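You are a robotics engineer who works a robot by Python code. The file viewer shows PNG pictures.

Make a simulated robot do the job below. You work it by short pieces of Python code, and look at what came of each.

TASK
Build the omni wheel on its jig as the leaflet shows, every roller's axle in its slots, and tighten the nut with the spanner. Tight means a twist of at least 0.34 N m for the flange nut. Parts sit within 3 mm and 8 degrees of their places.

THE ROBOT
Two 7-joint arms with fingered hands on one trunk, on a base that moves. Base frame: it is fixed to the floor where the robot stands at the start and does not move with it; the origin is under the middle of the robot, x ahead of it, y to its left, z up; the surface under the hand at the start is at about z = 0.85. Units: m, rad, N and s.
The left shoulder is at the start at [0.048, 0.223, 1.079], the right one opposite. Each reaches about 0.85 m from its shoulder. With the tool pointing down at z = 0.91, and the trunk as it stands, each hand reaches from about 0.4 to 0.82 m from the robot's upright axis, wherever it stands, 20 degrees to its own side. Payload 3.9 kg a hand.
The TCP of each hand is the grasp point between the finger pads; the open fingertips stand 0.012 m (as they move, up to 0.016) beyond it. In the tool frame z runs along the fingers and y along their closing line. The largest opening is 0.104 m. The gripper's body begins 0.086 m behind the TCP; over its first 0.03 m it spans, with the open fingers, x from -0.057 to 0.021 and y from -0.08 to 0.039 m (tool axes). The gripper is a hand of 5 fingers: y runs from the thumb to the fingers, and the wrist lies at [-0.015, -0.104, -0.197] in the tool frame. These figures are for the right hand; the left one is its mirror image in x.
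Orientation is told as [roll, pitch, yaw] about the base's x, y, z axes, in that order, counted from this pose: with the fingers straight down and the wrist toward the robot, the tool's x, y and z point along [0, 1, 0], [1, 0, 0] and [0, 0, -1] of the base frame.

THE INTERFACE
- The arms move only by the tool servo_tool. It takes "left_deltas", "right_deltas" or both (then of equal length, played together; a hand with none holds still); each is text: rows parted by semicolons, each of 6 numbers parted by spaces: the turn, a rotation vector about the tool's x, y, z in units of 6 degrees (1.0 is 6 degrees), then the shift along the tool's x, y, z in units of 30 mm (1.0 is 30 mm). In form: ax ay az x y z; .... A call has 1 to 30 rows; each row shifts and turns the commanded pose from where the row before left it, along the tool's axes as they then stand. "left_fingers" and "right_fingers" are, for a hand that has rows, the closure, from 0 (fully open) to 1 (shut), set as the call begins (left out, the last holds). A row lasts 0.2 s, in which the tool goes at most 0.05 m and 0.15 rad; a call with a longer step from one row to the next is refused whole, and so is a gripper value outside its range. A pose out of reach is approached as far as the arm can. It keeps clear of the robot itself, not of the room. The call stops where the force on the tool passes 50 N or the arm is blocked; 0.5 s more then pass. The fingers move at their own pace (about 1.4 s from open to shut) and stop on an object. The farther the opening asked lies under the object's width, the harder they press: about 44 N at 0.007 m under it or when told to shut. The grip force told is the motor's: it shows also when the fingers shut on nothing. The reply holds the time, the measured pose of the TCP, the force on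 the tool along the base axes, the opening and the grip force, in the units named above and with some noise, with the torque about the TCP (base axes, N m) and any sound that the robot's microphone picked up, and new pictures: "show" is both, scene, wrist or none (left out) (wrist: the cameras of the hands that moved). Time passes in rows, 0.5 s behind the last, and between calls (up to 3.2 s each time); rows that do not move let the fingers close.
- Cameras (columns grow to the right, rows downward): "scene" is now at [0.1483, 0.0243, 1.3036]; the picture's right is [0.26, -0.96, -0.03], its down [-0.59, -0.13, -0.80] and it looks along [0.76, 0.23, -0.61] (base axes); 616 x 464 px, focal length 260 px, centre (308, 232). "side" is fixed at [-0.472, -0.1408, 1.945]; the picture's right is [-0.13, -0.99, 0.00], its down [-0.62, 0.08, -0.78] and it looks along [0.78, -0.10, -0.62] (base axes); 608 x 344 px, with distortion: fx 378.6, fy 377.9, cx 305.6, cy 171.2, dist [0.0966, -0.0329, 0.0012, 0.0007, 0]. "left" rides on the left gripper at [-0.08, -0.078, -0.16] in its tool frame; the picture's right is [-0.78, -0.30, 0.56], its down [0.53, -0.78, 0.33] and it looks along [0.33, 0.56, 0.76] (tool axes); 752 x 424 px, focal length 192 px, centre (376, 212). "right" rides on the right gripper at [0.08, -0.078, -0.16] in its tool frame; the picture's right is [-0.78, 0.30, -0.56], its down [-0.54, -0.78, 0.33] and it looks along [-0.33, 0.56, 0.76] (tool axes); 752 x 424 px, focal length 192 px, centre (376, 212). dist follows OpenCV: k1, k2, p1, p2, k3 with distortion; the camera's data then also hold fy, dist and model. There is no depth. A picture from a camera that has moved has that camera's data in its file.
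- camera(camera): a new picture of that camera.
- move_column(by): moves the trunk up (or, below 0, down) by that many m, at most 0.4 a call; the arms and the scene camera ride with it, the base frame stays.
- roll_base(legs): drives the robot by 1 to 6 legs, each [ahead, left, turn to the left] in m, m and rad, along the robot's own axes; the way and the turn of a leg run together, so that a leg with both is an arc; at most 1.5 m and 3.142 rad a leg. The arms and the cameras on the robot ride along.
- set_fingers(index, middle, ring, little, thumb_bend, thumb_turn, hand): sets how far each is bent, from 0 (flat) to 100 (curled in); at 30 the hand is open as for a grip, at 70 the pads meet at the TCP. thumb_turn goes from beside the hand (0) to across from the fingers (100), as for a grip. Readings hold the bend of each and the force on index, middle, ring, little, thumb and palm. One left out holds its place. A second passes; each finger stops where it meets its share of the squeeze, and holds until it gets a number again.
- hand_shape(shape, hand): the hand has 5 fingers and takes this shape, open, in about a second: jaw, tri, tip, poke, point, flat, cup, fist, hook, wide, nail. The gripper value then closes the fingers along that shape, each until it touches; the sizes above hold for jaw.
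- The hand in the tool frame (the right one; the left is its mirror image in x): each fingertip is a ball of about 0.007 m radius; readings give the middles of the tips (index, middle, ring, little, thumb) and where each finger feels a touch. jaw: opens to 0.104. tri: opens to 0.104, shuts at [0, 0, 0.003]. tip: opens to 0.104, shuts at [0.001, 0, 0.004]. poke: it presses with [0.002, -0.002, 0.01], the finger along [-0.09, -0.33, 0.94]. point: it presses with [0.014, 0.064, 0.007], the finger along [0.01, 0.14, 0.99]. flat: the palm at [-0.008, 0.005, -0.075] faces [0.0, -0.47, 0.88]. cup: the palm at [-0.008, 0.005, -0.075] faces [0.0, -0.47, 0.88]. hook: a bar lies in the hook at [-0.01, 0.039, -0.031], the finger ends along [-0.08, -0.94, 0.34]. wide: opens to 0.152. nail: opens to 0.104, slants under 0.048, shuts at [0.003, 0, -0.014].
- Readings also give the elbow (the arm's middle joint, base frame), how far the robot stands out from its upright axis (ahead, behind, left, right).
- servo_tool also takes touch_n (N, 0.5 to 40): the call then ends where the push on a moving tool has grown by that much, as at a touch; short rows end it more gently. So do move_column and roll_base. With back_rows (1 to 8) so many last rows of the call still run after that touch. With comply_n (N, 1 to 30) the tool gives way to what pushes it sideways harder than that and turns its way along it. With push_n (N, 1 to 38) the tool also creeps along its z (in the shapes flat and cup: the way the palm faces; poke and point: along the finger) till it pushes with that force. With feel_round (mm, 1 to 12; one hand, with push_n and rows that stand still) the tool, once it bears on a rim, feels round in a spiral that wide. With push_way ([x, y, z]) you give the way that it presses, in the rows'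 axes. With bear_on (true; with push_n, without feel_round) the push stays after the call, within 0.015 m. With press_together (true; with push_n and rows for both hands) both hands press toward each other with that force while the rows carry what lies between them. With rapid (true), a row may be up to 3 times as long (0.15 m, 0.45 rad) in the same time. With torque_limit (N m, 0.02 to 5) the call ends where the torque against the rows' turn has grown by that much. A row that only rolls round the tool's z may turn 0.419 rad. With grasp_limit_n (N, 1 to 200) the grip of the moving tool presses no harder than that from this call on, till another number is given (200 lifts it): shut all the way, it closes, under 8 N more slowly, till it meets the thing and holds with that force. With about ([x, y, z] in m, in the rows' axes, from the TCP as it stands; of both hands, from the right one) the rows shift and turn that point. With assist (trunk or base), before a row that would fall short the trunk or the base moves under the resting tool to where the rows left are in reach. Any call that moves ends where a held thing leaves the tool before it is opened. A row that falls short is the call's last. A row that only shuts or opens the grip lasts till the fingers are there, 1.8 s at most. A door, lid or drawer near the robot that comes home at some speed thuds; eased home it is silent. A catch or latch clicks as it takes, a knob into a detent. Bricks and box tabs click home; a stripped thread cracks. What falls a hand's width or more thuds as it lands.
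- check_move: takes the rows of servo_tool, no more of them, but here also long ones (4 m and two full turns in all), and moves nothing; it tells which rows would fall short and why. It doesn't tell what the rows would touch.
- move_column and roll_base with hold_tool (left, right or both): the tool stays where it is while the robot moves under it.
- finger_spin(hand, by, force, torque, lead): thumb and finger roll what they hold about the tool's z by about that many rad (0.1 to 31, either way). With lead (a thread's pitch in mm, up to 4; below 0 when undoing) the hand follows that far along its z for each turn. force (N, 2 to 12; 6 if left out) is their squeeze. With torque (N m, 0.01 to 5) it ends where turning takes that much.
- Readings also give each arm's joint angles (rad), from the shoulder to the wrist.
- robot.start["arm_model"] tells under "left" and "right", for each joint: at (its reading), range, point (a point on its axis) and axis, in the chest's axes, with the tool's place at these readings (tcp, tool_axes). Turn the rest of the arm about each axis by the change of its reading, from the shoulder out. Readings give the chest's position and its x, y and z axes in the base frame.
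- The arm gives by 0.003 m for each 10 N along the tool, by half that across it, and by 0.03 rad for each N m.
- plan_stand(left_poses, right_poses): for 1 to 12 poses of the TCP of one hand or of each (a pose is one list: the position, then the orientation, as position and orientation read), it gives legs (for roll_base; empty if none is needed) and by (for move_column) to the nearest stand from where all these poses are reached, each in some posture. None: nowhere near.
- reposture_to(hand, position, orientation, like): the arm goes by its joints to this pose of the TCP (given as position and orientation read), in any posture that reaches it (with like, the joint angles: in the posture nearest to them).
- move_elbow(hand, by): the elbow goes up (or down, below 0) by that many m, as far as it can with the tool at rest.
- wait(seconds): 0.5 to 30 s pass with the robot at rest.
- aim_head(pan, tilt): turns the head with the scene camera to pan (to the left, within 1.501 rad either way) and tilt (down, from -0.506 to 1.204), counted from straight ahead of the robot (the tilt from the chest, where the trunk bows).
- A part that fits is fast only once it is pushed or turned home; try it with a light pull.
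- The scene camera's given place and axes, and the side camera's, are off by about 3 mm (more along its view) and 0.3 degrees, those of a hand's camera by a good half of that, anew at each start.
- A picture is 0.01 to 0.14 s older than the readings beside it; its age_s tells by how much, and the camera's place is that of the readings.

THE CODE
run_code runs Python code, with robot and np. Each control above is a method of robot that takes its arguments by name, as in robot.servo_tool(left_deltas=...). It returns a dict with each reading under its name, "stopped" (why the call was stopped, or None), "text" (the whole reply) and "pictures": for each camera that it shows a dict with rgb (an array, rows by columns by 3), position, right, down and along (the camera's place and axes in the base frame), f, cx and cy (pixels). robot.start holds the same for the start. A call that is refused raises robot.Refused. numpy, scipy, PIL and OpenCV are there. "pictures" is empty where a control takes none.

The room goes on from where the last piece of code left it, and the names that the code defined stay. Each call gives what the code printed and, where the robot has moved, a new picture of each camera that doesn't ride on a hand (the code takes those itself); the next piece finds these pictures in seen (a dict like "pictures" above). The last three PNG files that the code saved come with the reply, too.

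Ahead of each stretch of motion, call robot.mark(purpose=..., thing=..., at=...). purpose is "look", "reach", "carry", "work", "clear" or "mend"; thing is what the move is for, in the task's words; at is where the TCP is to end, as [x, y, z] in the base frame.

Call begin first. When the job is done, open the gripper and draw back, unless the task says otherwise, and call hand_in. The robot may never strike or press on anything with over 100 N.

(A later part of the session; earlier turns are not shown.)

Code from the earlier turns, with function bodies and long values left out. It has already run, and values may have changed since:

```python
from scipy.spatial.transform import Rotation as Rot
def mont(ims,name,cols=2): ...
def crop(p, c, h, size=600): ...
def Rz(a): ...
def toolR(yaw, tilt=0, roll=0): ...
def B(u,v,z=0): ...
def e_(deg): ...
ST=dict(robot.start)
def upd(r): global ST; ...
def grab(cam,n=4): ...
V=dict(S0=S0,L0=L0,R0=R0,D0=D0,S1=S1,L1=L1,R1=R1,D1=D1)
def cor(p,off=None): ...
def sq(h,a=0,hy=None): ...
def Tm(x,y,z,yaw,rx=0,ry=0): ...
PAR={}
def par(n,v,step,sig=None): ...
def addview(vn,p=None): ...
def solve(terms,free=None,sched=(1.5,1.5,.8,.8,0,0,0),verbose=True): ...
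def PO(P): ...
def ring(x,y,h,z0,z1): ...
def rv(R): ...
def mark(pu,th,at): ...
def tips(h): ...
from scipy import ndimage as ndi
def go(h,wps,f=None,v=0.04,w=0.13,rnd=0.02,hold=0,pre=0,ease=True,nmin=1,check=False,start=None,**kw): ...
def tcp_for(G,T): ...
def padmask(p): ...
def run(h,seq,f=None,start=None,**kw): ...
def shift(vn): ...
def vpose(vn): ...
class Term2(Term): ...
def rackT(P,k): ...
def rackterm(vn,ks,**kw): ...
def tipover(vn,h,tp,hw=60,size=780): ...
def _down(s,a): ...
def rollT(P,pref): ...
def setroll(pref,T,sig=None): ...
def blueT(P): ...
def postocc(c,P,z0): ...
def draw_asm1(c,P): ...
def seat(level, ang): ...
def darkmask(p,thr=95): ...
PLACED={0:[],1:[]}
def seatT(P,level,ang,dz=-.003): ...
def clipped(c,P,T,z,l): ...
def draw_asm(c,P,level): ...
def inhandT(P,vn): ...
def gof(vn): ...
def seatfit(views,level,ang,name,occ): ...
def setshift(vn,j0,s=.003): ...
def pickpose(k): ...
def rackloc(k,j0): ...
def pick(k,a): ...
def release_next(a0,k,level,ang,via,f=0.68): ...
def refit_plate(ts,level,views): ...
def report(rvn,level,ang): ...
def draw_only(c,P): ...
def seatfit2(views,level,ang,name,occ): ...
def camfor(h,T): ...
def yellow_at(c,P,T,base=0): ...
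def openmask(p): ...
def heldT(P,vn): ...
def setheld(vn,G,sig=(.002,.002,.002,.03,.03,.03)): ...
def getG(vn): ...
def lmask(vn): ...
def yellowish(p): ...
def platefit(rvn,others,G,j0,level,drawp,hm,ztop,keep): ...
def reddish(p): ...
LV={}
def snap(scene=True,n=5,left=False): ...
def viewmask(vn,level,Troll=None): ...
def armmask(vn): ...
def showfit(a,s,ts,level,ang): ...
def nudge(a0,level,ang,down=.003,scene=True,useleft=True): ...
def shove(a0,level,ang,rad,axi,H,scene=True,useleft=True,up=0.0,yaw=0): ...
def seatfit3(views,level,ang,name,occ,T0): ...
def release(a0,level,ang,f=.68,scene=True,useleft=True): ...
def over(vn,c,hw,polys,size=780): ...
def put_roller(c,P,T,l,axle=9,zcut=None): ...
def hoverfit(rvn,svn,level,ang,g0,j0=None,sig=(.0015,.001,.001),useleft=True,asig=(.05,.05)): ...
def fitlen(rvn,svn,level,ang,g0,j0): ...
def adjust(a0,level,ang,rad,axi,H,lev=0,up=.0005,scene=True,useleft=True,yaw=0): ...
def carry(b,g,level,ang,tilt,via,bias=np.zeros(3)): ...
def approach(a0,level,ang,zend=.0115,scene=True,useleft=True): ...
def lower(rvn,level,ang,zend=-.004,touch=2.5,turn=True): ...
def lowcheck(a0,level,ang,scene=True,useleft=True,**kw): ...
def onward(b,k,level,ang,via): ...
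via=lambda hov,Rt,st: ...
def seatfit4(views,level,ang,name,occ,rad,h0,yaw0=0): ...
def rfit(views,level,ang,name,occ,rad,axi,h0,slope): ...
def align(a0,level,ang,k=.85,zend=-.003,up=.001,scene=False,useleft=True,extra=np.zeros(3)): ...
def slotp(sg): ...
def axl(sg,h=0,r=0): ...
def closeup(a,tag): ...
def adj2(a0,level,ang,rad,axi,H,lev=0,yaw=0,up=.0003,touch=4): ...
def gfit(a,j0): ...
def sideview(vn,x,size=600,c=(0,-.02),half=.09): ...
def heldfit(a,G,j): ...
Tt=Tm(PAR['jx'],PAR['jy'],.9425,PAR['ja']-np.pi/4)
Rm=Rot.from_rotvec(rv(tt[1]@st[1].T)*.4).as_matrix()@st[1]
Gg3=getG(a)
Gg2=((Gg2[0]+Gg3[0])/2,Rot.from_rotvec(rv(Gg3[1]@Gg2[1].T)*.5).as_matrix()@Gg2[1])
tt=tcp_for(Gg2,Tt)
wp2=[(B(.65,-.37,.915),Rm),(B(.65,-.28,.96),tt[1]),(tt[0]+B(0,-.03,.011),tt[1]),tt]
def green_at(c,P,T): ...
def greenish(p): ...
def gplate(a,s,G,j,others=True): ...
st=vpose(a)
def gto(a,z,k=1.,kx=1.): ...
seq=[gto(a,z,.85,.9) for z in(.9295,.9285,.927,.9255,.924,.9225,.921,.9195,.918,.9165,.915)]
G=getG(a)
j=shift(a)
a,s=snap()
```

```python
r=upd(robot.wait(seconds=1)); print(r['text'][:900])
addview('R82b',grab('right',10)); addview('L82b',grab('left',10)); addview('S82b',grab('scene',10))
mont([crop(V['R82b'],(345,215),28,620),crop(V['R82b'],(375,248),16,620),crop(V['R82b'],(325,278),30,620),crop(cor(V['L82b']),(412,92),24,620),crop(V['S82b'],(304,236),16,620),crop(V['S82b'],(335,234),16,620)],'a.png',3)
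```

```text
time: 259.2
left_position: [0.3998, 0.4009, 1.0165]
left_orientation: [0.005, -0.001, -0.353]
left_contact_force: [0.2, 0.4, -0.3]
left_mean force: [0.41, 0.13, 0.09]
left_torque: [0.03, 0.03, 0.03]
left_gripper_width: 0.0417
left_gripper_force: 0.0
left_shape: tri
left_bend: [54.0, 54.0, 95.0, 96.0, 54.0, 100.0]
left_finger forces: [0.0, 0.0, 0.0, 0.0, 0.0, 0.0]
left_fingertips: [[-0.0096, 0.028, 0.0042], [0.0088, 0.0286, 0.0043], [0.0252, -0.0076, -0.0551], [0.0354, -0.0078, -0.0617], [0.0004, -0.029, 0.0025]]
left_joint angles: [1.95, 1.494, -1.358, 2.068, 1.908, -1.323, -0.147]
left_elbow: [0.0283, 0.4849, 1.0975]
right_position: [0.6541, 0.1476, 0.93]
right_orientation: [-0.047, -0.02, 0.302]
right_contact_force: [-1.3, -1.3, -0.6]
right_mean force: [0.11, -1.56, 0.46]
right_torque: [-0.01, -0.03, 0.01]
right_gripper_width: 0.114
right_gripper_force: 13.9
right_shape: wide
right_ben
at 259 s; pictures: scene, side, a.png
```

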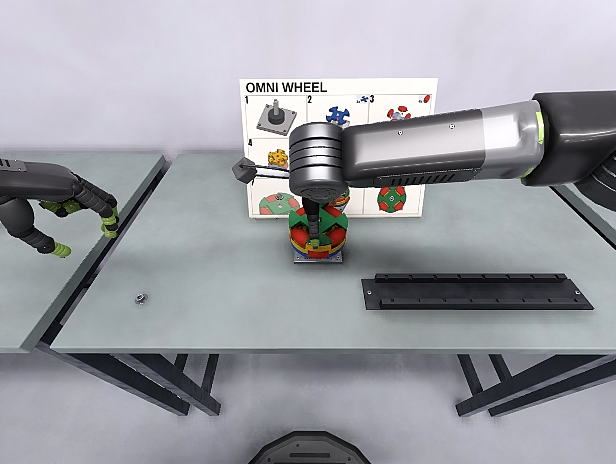

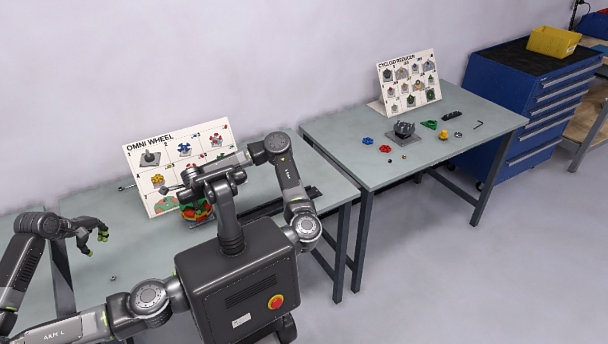

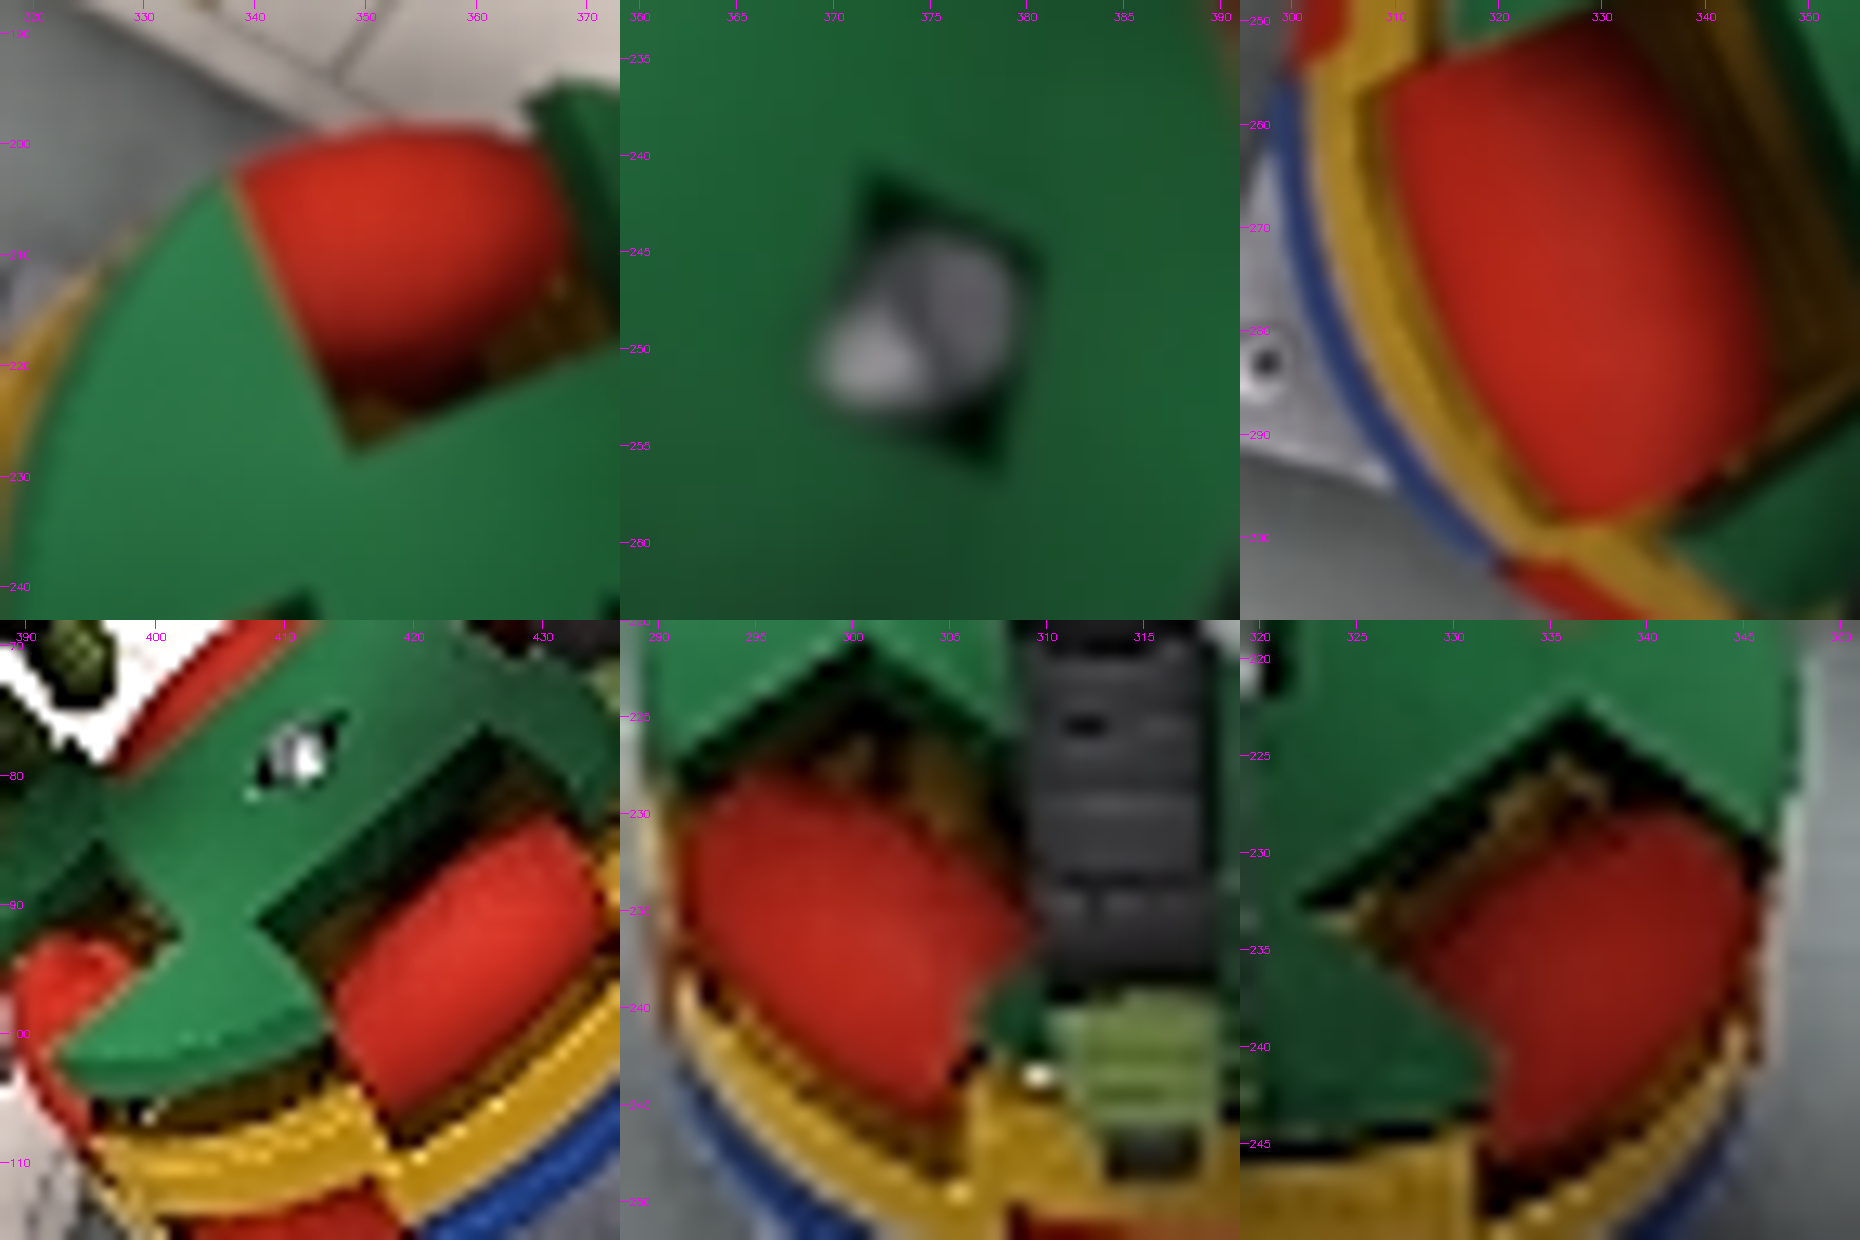

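```python
st=vpose(a); d=np.array([-.0001,-.0007,0])
seq=[(st[0]+d-[0,0,z],st[1]) for z in(0,.0008,.002,.0032,.0044,.0056,.0068,.008,.0092,.0104,.0116)]
run('right',seq,start=st,touch_n=6)
print(ST.get('right_touch'))
G=getG(a); j=shift(a); a,s=snap(); ts,T,dy=gplate(a,s,G,j)
```

```text
t 261.2 stop stopped in row 7 (right hand): the force on the tool changed by as much as was asked; the commanded pose now lies on the row's line, as far along as the tool got | p [0.6529 0.1469 0.9303] uv [ 0.6571 -0.1268] ori [-2.6 -1.4 17.4] | F [-0.1, -0.7, 2.2] T [0.07, -0.08, -0.02] w 0.114 g 14.0 ff [13.0, 3.5, 0.0, 0.0, 15.9, 0.0]
   > right_touch: [[0.0057, 0.0586, -0.0019], [-0.0101, 0.0583, 0.0008], -, -, [-0.0001, -0.0582, -0.0016]]
   > right joints allow a turn about the tool's z of: [2.094, -3.142]
   > stopped in row 7 (right hand): the force on the tool changed by as much as was asked; the commanded pose now lies on the row's line, as far along as the tool got
   cam [0.655  0.1455 0.9312] err mm [ 1.3 -2.2  9.8] deg [ 0.22 -0.03 -0.04] | cam-read [ 2.1 -1.4  0.9] chest [0.1808, -0.0468, 1.0849]
[[0.0057, 0.0586, -0.0019], [-0.0101, 0.0583, 0.0008], None, None, [-0.0001, -0.0582, -0.0016]]
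R83a -0.0095(8.4); R83r 0.0126(12.7); R83s -0.0246(10.4); R83x -0.0019(0.3); R83y 0.0017(0.3); R83z 0.0066(0.5)
shift [-1.1  2.6  0.4] hole-jig mm [0.5 0.2] z 0.9251 yaw err 0.12 tilt [ 0.05 -0.84]
at 261 s; pictures: scene, side, a.png
```

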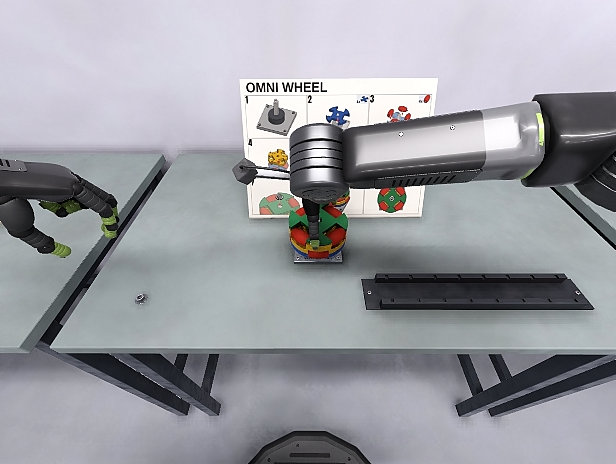

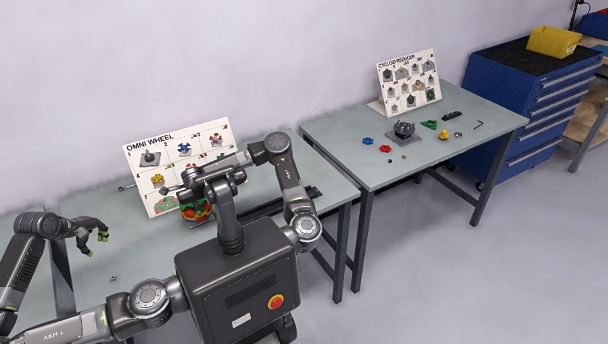

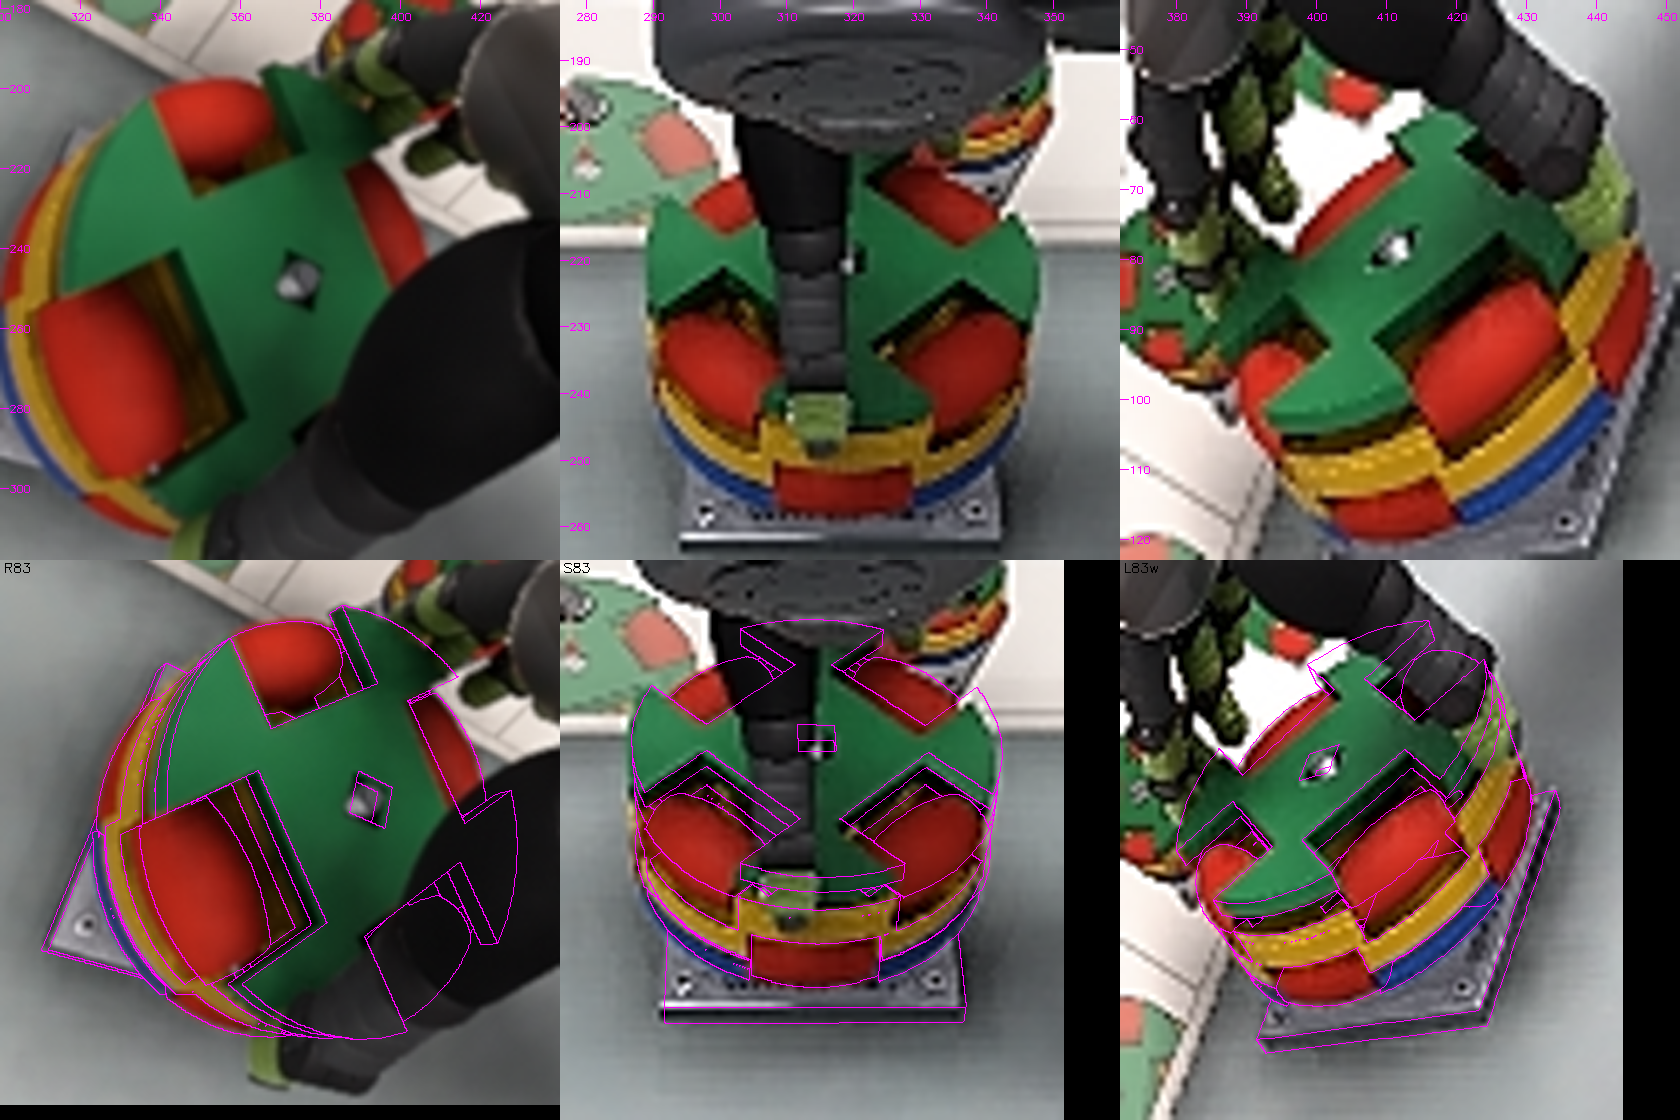

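```python
solve(ts,free=lambda n:n=='qa' or n[:-1]==a or n.startswith(a+'_j'),sched=(.5,0,0),verbose=lambda n:n=='qa' or n==a+'a')
T=heldT(PAR,a); ya=np.degrees(np.arctan2(T[1][1,0],T[1][0,0])); print('green',ya,'yellow',np.degrees(PAR['qa']))
st=vpose(a); C=T[0]
def turned(deg,d):
    Q=Rz(np.radians(deg)); return (C+Q@(st[0]-C)+d,Q@st[1])
seq=[turned(-.5,np.array([0,0,.0003])),turned(-1.0,np.array([0,0,.0003])),turned(-1.0,np.zeros(3))]+[turned(-1.0,np.array([0,0,-z])) for z in(.001,.0022,.0034,.0046,.0058,.007,.0082,.0094,.0106)]
run('right',seq,start=st,touch_n=5)
print(ST.get('right_touch'))
G=getG(a); j=shift(a); a,s=snap(); ts,T,dy=gplate(a,s,G,j)
```

```text
R83a -0.0088(8.4); qa -0.3670(9.2)
green -20.43592750514654 yellow -21.024772904096103
t 263.1 stop stopped in row 7 (right hand): the force on the tool changed by as much as was asked; the commanded pose now lies on the row's line, as far along as the tool got | p [0.6527 0.1469 0.93  ] uv [ 0.6569 -0.1267] ori [-2.6 -1.5 16.7] | F [1.2, -0.3, 1.7] T [0.08, -0.08, 0.04] w 0.1142 g 13.9 ff [13.3, 3.5, 0.1, 0.1, 15.6, 0.0]
   > right_touch: [[0.0061, 0.0598, -0.0013], [-0.0108, 0.059, 0.0004], -, -, [0.0003, -0.0578, -0.0003]]
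   > right joints allow a turn about the tool's z of: [2.094, -3.142]
   > stopped in row 7 (right hand): the force on the tool changed by as much as was asked; the commanded pose now lies on the row's line, as far along as the tool got
   cam [0.653  0.1462 0.9316] err mm [-0.6 -1.8  9.7] deg [-0.2  -0.1   0.21] | cam-read [ 0.3 -0.7  1.6] chest [0.1808, -0.0469, 1.0849]
[[0.0061, 0.0598, -0.0013], [-0.0108, 0.059, 0.0004], None, None, [0.0003, -0.0578, -0.0003]]
R84a -0.0111(8.8); R84r 0.0090(13.2); R84s -0.0345(10.7); R84x -0.0024(0.3); R84y 0.0022(0.4); R84z 0.0070(0.6)
shift [-0.5  2.   1.4] hole-jig mm [-0.4 -0. ] z 0.9261 yaw err -0.57 tilt [-0.42 -0.15]
at 263 s; pictures: scene, side, a.png
```

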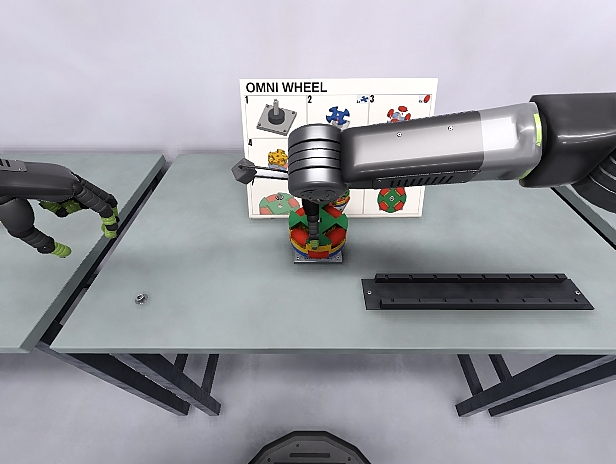

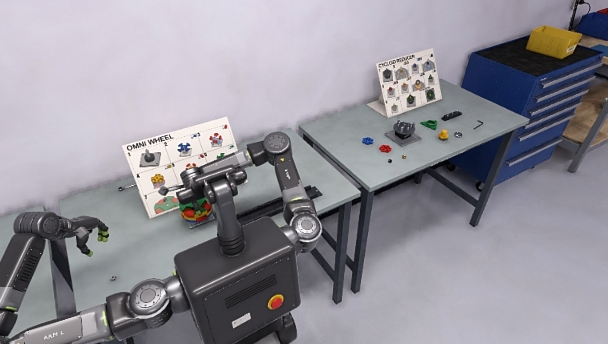

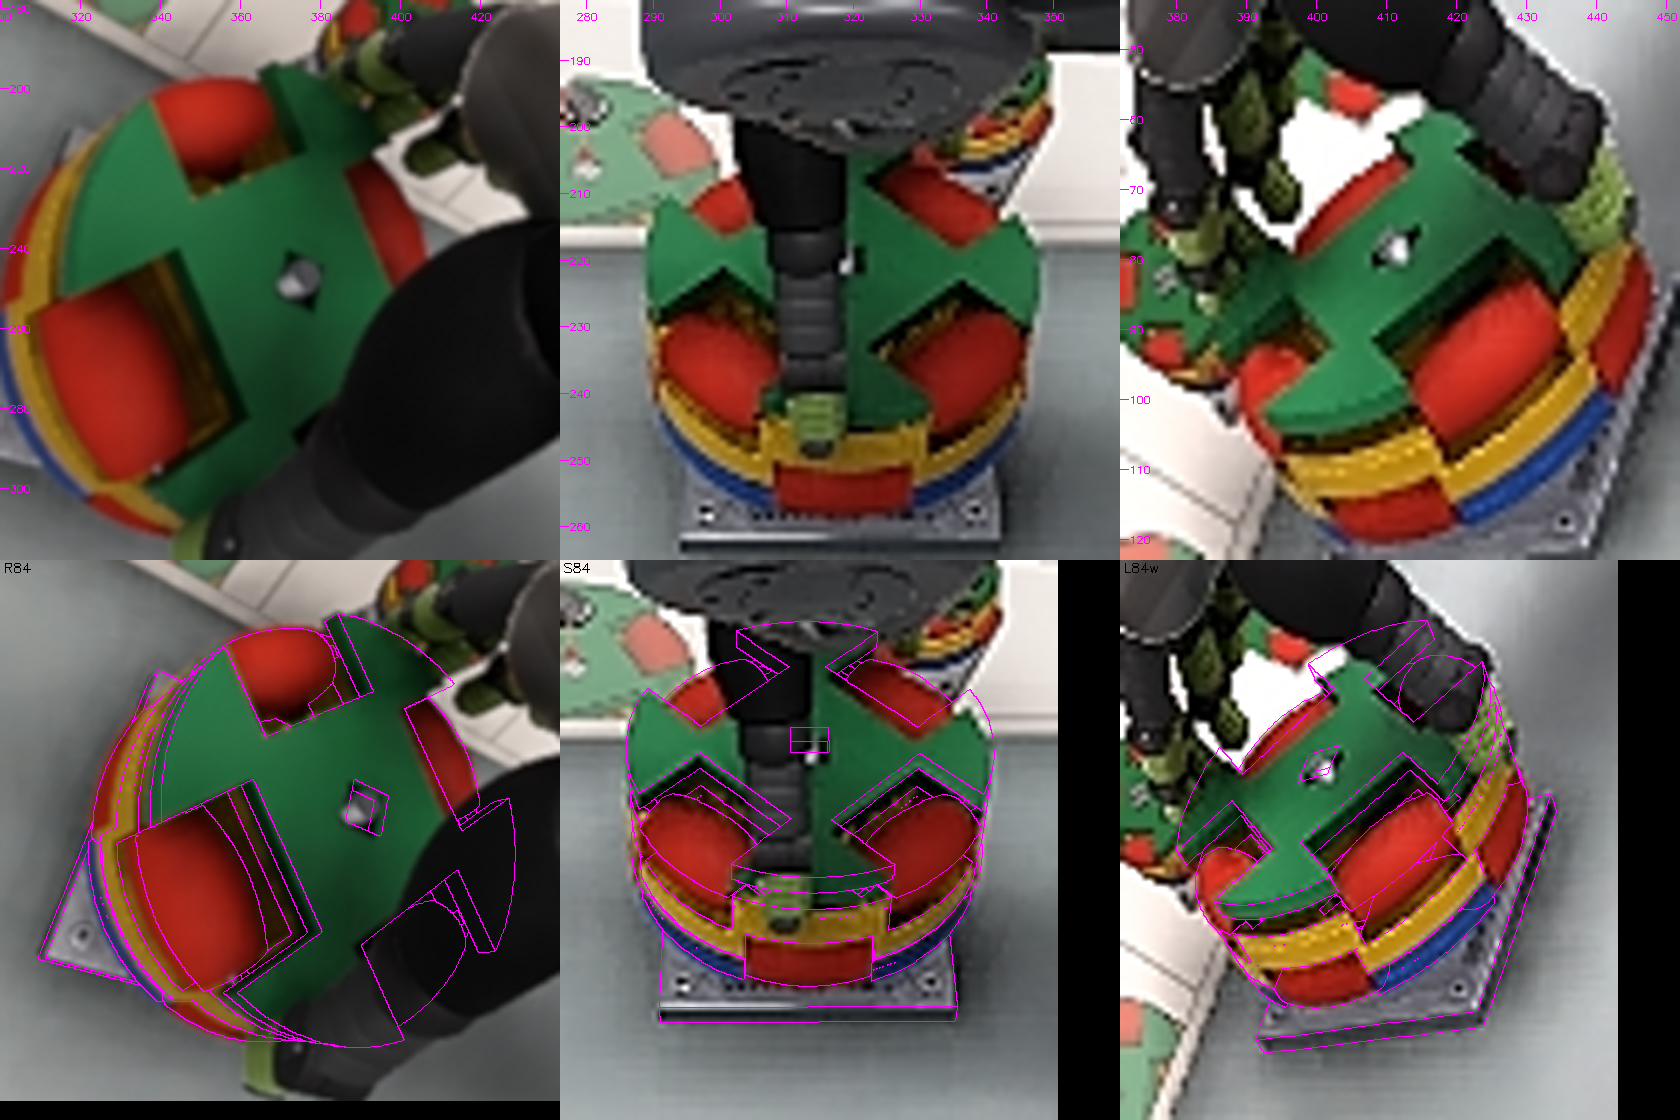

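```python
solve(ts,free=lambda n:n=='qa' or n[:-1]==a or n.startswith(a+'_j'),sched=(.5,0,0),verbose=False)
T=heldT(PAR,a); ya=np.degrees(np.arctan2(T[1][1,0],T[1][0,0])); print('green',ya,'yellow',np.degrees(PAR['qa']))
st=vpose(a); C=T[0]; d=.0005*e_(-20)
seq=[turned(0,np.array([0,0,.002])),turned(-.4,d*.5+[0,0,.002]),turned(-.8,d+[0,0,.0018]),turned(-.8,d+[0,0,.001])]+[turned(-.8,d+[0,0,-z]) for z in(0,.0012,.0024,.0036,.0048,.006,.0072,.0084,.0096,.0108,.012)]
run('right',seq,start=st,touch_n=8)
print(ST.get('right_touch'))
G=getG(a); j=shift(a); a,s=snap(); ts,T,dy=gplate(a,s,G,j)
```

```text
green -21.044685506015362 yellow -20.95056264975321
t 266.4 stop stopped in row 14 (right hand): the force on the tool changed by as much as was asked; the commanded pose now lies on the row's line, as far along as the tool got | p [0.6544 0.1469 0.9267] uv [ 0.6585 -0.1274] ori [-2.8 -1.5 15.6] | F [0.0, -1.1, 2.0] T [0.01, 0.03, -0.03] w 0.1129 g 14.4 ff [12.6, 3.2, 0.1, 0.0, 16.4, 0.1]
   > right_touch: [[0.0074, 0.0586, -0.0006], [-0.0092, 0.0596, 0.0011], -, -, [0.0003, -0.0582, -0.0022]]
   > right joints allow a turn about the tool's z of: [2.094, -3.142]
   > stopped in row 14 (right hand): the force on the tool changed by as much as was asked; the commanded pose now lies on the row's line, as far along as the tool got
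   cam [0.6548 0.1456 0.9274] err mm [ 1.4 -2.   7.4] deg [ 0.03 -0.03 -0.07] | cam-read [ 0.4 -1.3  0.7] chest [0.1807, -0.0469, 1.0849]
[[0.0074, 0.0586, -0.0006], [-0.0092, 0.0596, 0.0011], None, None, [0.0003, -0.0582, -0.0022]]
R85a -0.0278(10.8); R85r 0.0171(13.5); R85s -0.0570(13.2); R85x -0.0023(0.3); R85y 0.0023(0.4); R85z 0.0060(0.6)
shift [-0.3  2.4  0.1] hole-jig mm [ 1.7 -0.1] z 0.9217 yaw err -0.53 tilt [-0.31  1.21]
at 266 s; pictures: scene, side, a.png
```

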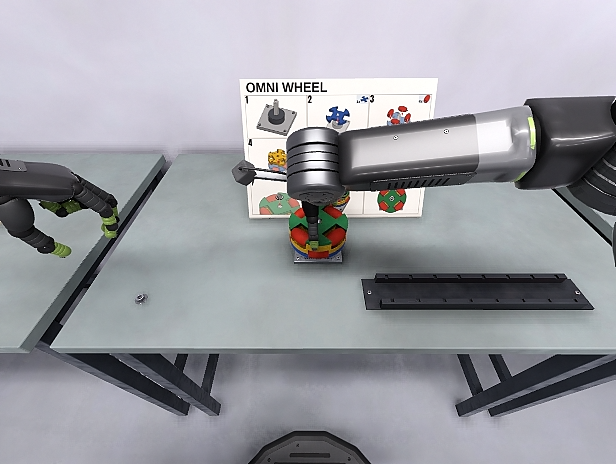

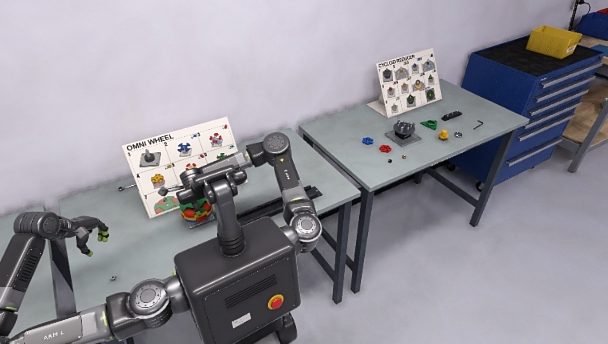

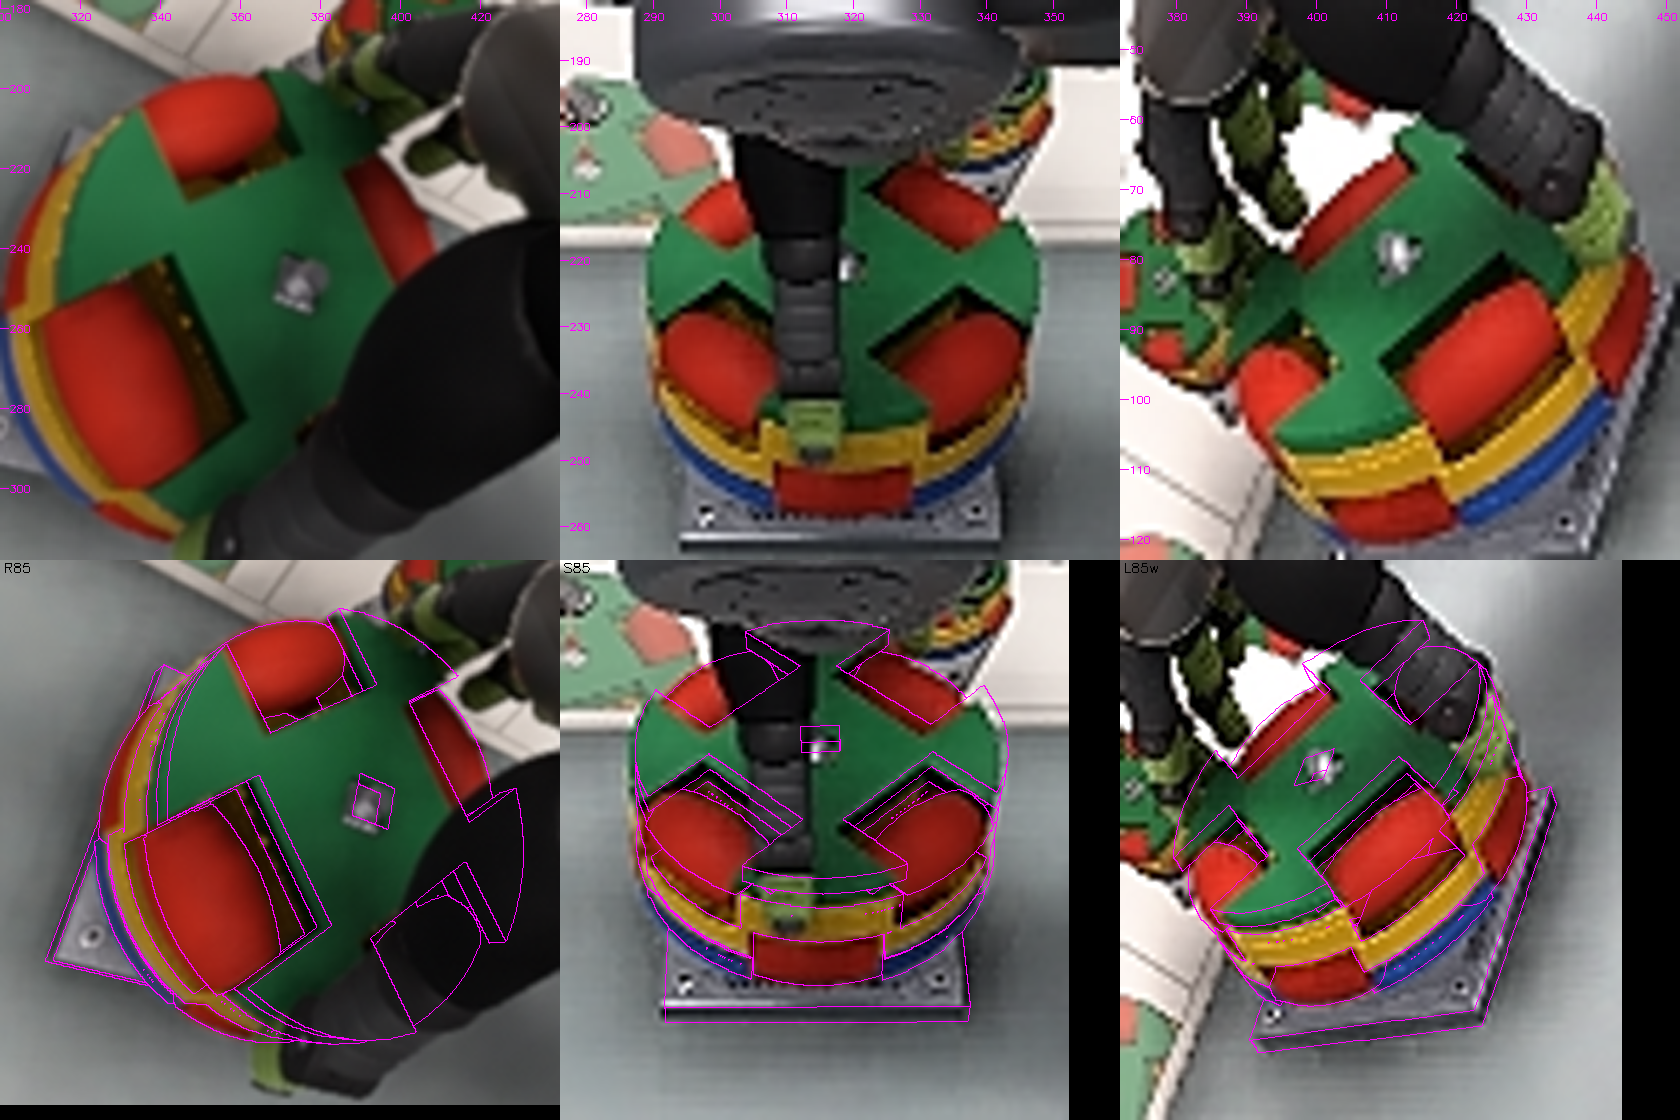

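```python
def greenfit(views,occ,z0=.918):
    for n,v,stp,sg in (('ex',PAR['jx'],3e-4,.002),('ey',PAR['jy'],3e-4,.002),('ez',z0,3e-4,.004),('ea',PAR['qa'],8e-3,.03),('er',0,8e-3,.04),('es',0,8e-3,.04)): par(n,v,stp,sg)
    def d(c,P):
        draw_asm(c,P,1); T=(np.array([P['ex'],P['ey'],P['ez']]),Rot.from_rotvec([P['er'],P['es'],0]).as_matrix()@Rz(P['ea']))
        c.prism(T,PO(P),0,P['gt'],1,2,[sq(P['hh'],np.pi/4)])
        for an in PLACED[1]: clipped(c,PAR,seatT(PAR,1,an),P['ez']+P['gt'],9)
        postocc(c,P,P['ez']+P['gt'])
    pts=ring(.656,.146,.072,.85,.86)+ring(.656,.146,.066,.918,.93)
    ts=[Term2(vn,d,pts,occl=o|(lmask(vn)&~ndi.binary_erosion(greenish(V[vn])|yellowish(V[vn]))),ign=(9,)) for vn,o in zip(views,occ)]
    solve(ts,free=lambda n:n in('ex','ey','ez','ea','er','es','qa') or any(n.startswith(v+'_j') for v in views),sched=(1.2,.8,.4,0,0),verbose=lambda n:n in('ex','ey','ez','ea','er','es','qa'))
    print('gap mm',(PAR['ez']-PAR['qz']-PAR['yt'])*1e3); return ts
vs=[a,s,LV[a]]
ts=greenfit(vs,[darkmask(V[a],45)|padmask(V[a]),darkmask(V[s]),darkmask(V[LV[a]])])
mont([t.show(620) for t in ts],'a.png',3)
```

```text
ea -0.3785(8.6); er -0.0042(9.8); es -0.0123(12.0); ex 0.6559(0.2); ey 0.1462(0.2); ez 0.9189(0.5); qa -0.3704(7.1)
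gap mm 1.356689954504383
at 266 s; pictures: a.png
```

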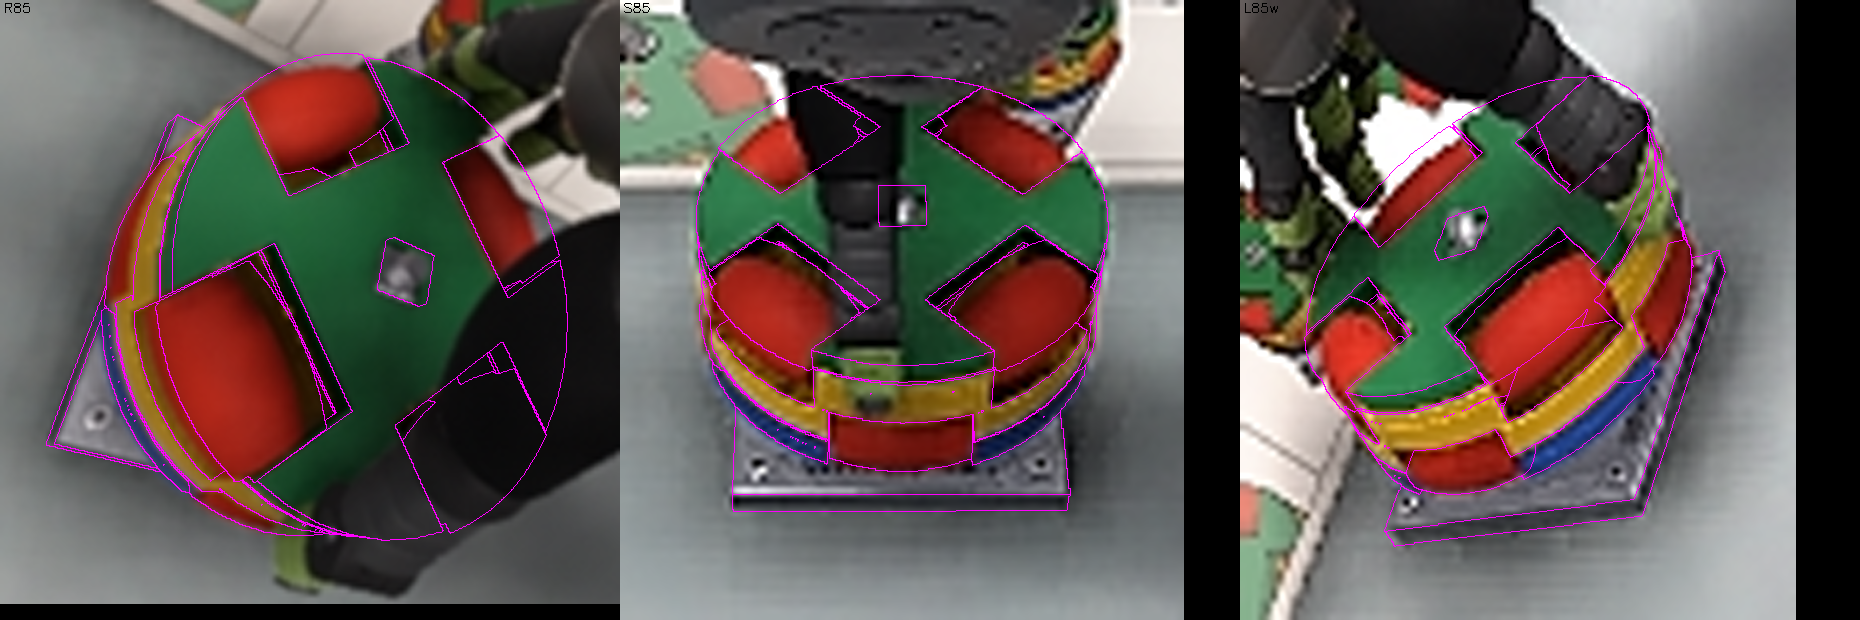

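```python
st=vpose(a); park=B(.56,-.42,1.0)
wp=[(st[0]+[0,0,.045],st[1]),(B(.62,-.25,1.0),toolR(35)),(park,toolR(62))]
c=go('right',wp,start=st,v=.036,w=.13,rnd=.03,pre=2,check=True)
if 'every row is in reach' in c['text']:
    mark('clear','green plate',park)
    go('right',wp,f=.12,start=st,v=.036,w=.13,rnd=.03,pre=2)
    a,s=snap(n=8); setshift(a,np.array([-.002,-.001,-.001]),.003); setshift(s,np.zeros(3),.002); setshift(LV[a],shift('L70w'),.002)
    vs=[a,s,LV[a]]
    ts=greenfit(vs,[darkmask(V[a],45)|padmask(V[a]),darkmask(V[s]),darkmask(V[LV[a]])])
    mont([crop(V[a],(.656,.146,.91),42,620),crop(V[s],(.656,.146,.91),38,620),crop(cor(V[LV[a]]),(.656,.146,.91),34,620)]+[t.show(620) for t in ts],'a.png',3)
```

```text
14 rows: every row is in reach
right fingertips at the last pose, as now bent (base frame): [[0.706, -0.104, 0.999], [0.722, -0.111, 0.999], [0.733, -0.124, 1.0], [0.746, -0.133, 1.018], [0.652, -0.218, 1.002]]
t 271.5 stop None | p [ 0.682  -0.1604  0.9998] uv [ 0.5607 -0.42  ] ori [ 0.3  0.1 61.9] | F [0.0, 0.6, 0.3] T [0.03, -0.02, 0.03] w 0.135 g 0.1 ff [0.0, 0.1, 0.0, 0.1, 0.1, 0.1]
   > right joints allow a turn about the tool's z of: [2.967, -2.967]
   cam [ 0.6835 -0.1627  1.0016] err mm [ 2.2 -2.   1.6] deg [ 0.02  0.45 -0.22] | read err [ 1.   1.1 -0.6] cam-read [ 1.5 -2.3  1.8] q [2.087, 1.438, -1.588, 2.059, 1.801, -1.225, -0.002]
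ea -0.3787(9.6); er 0.0058(5.2); es -0.0093(7.3); ex 0.6562(0.3); ey 0.1462(0.3); ez 0.9181(0.2); qa -0.3703(7.3)
gap mm 0.5932968025751905
at 272 s; pictures: scene, side, a.png
```

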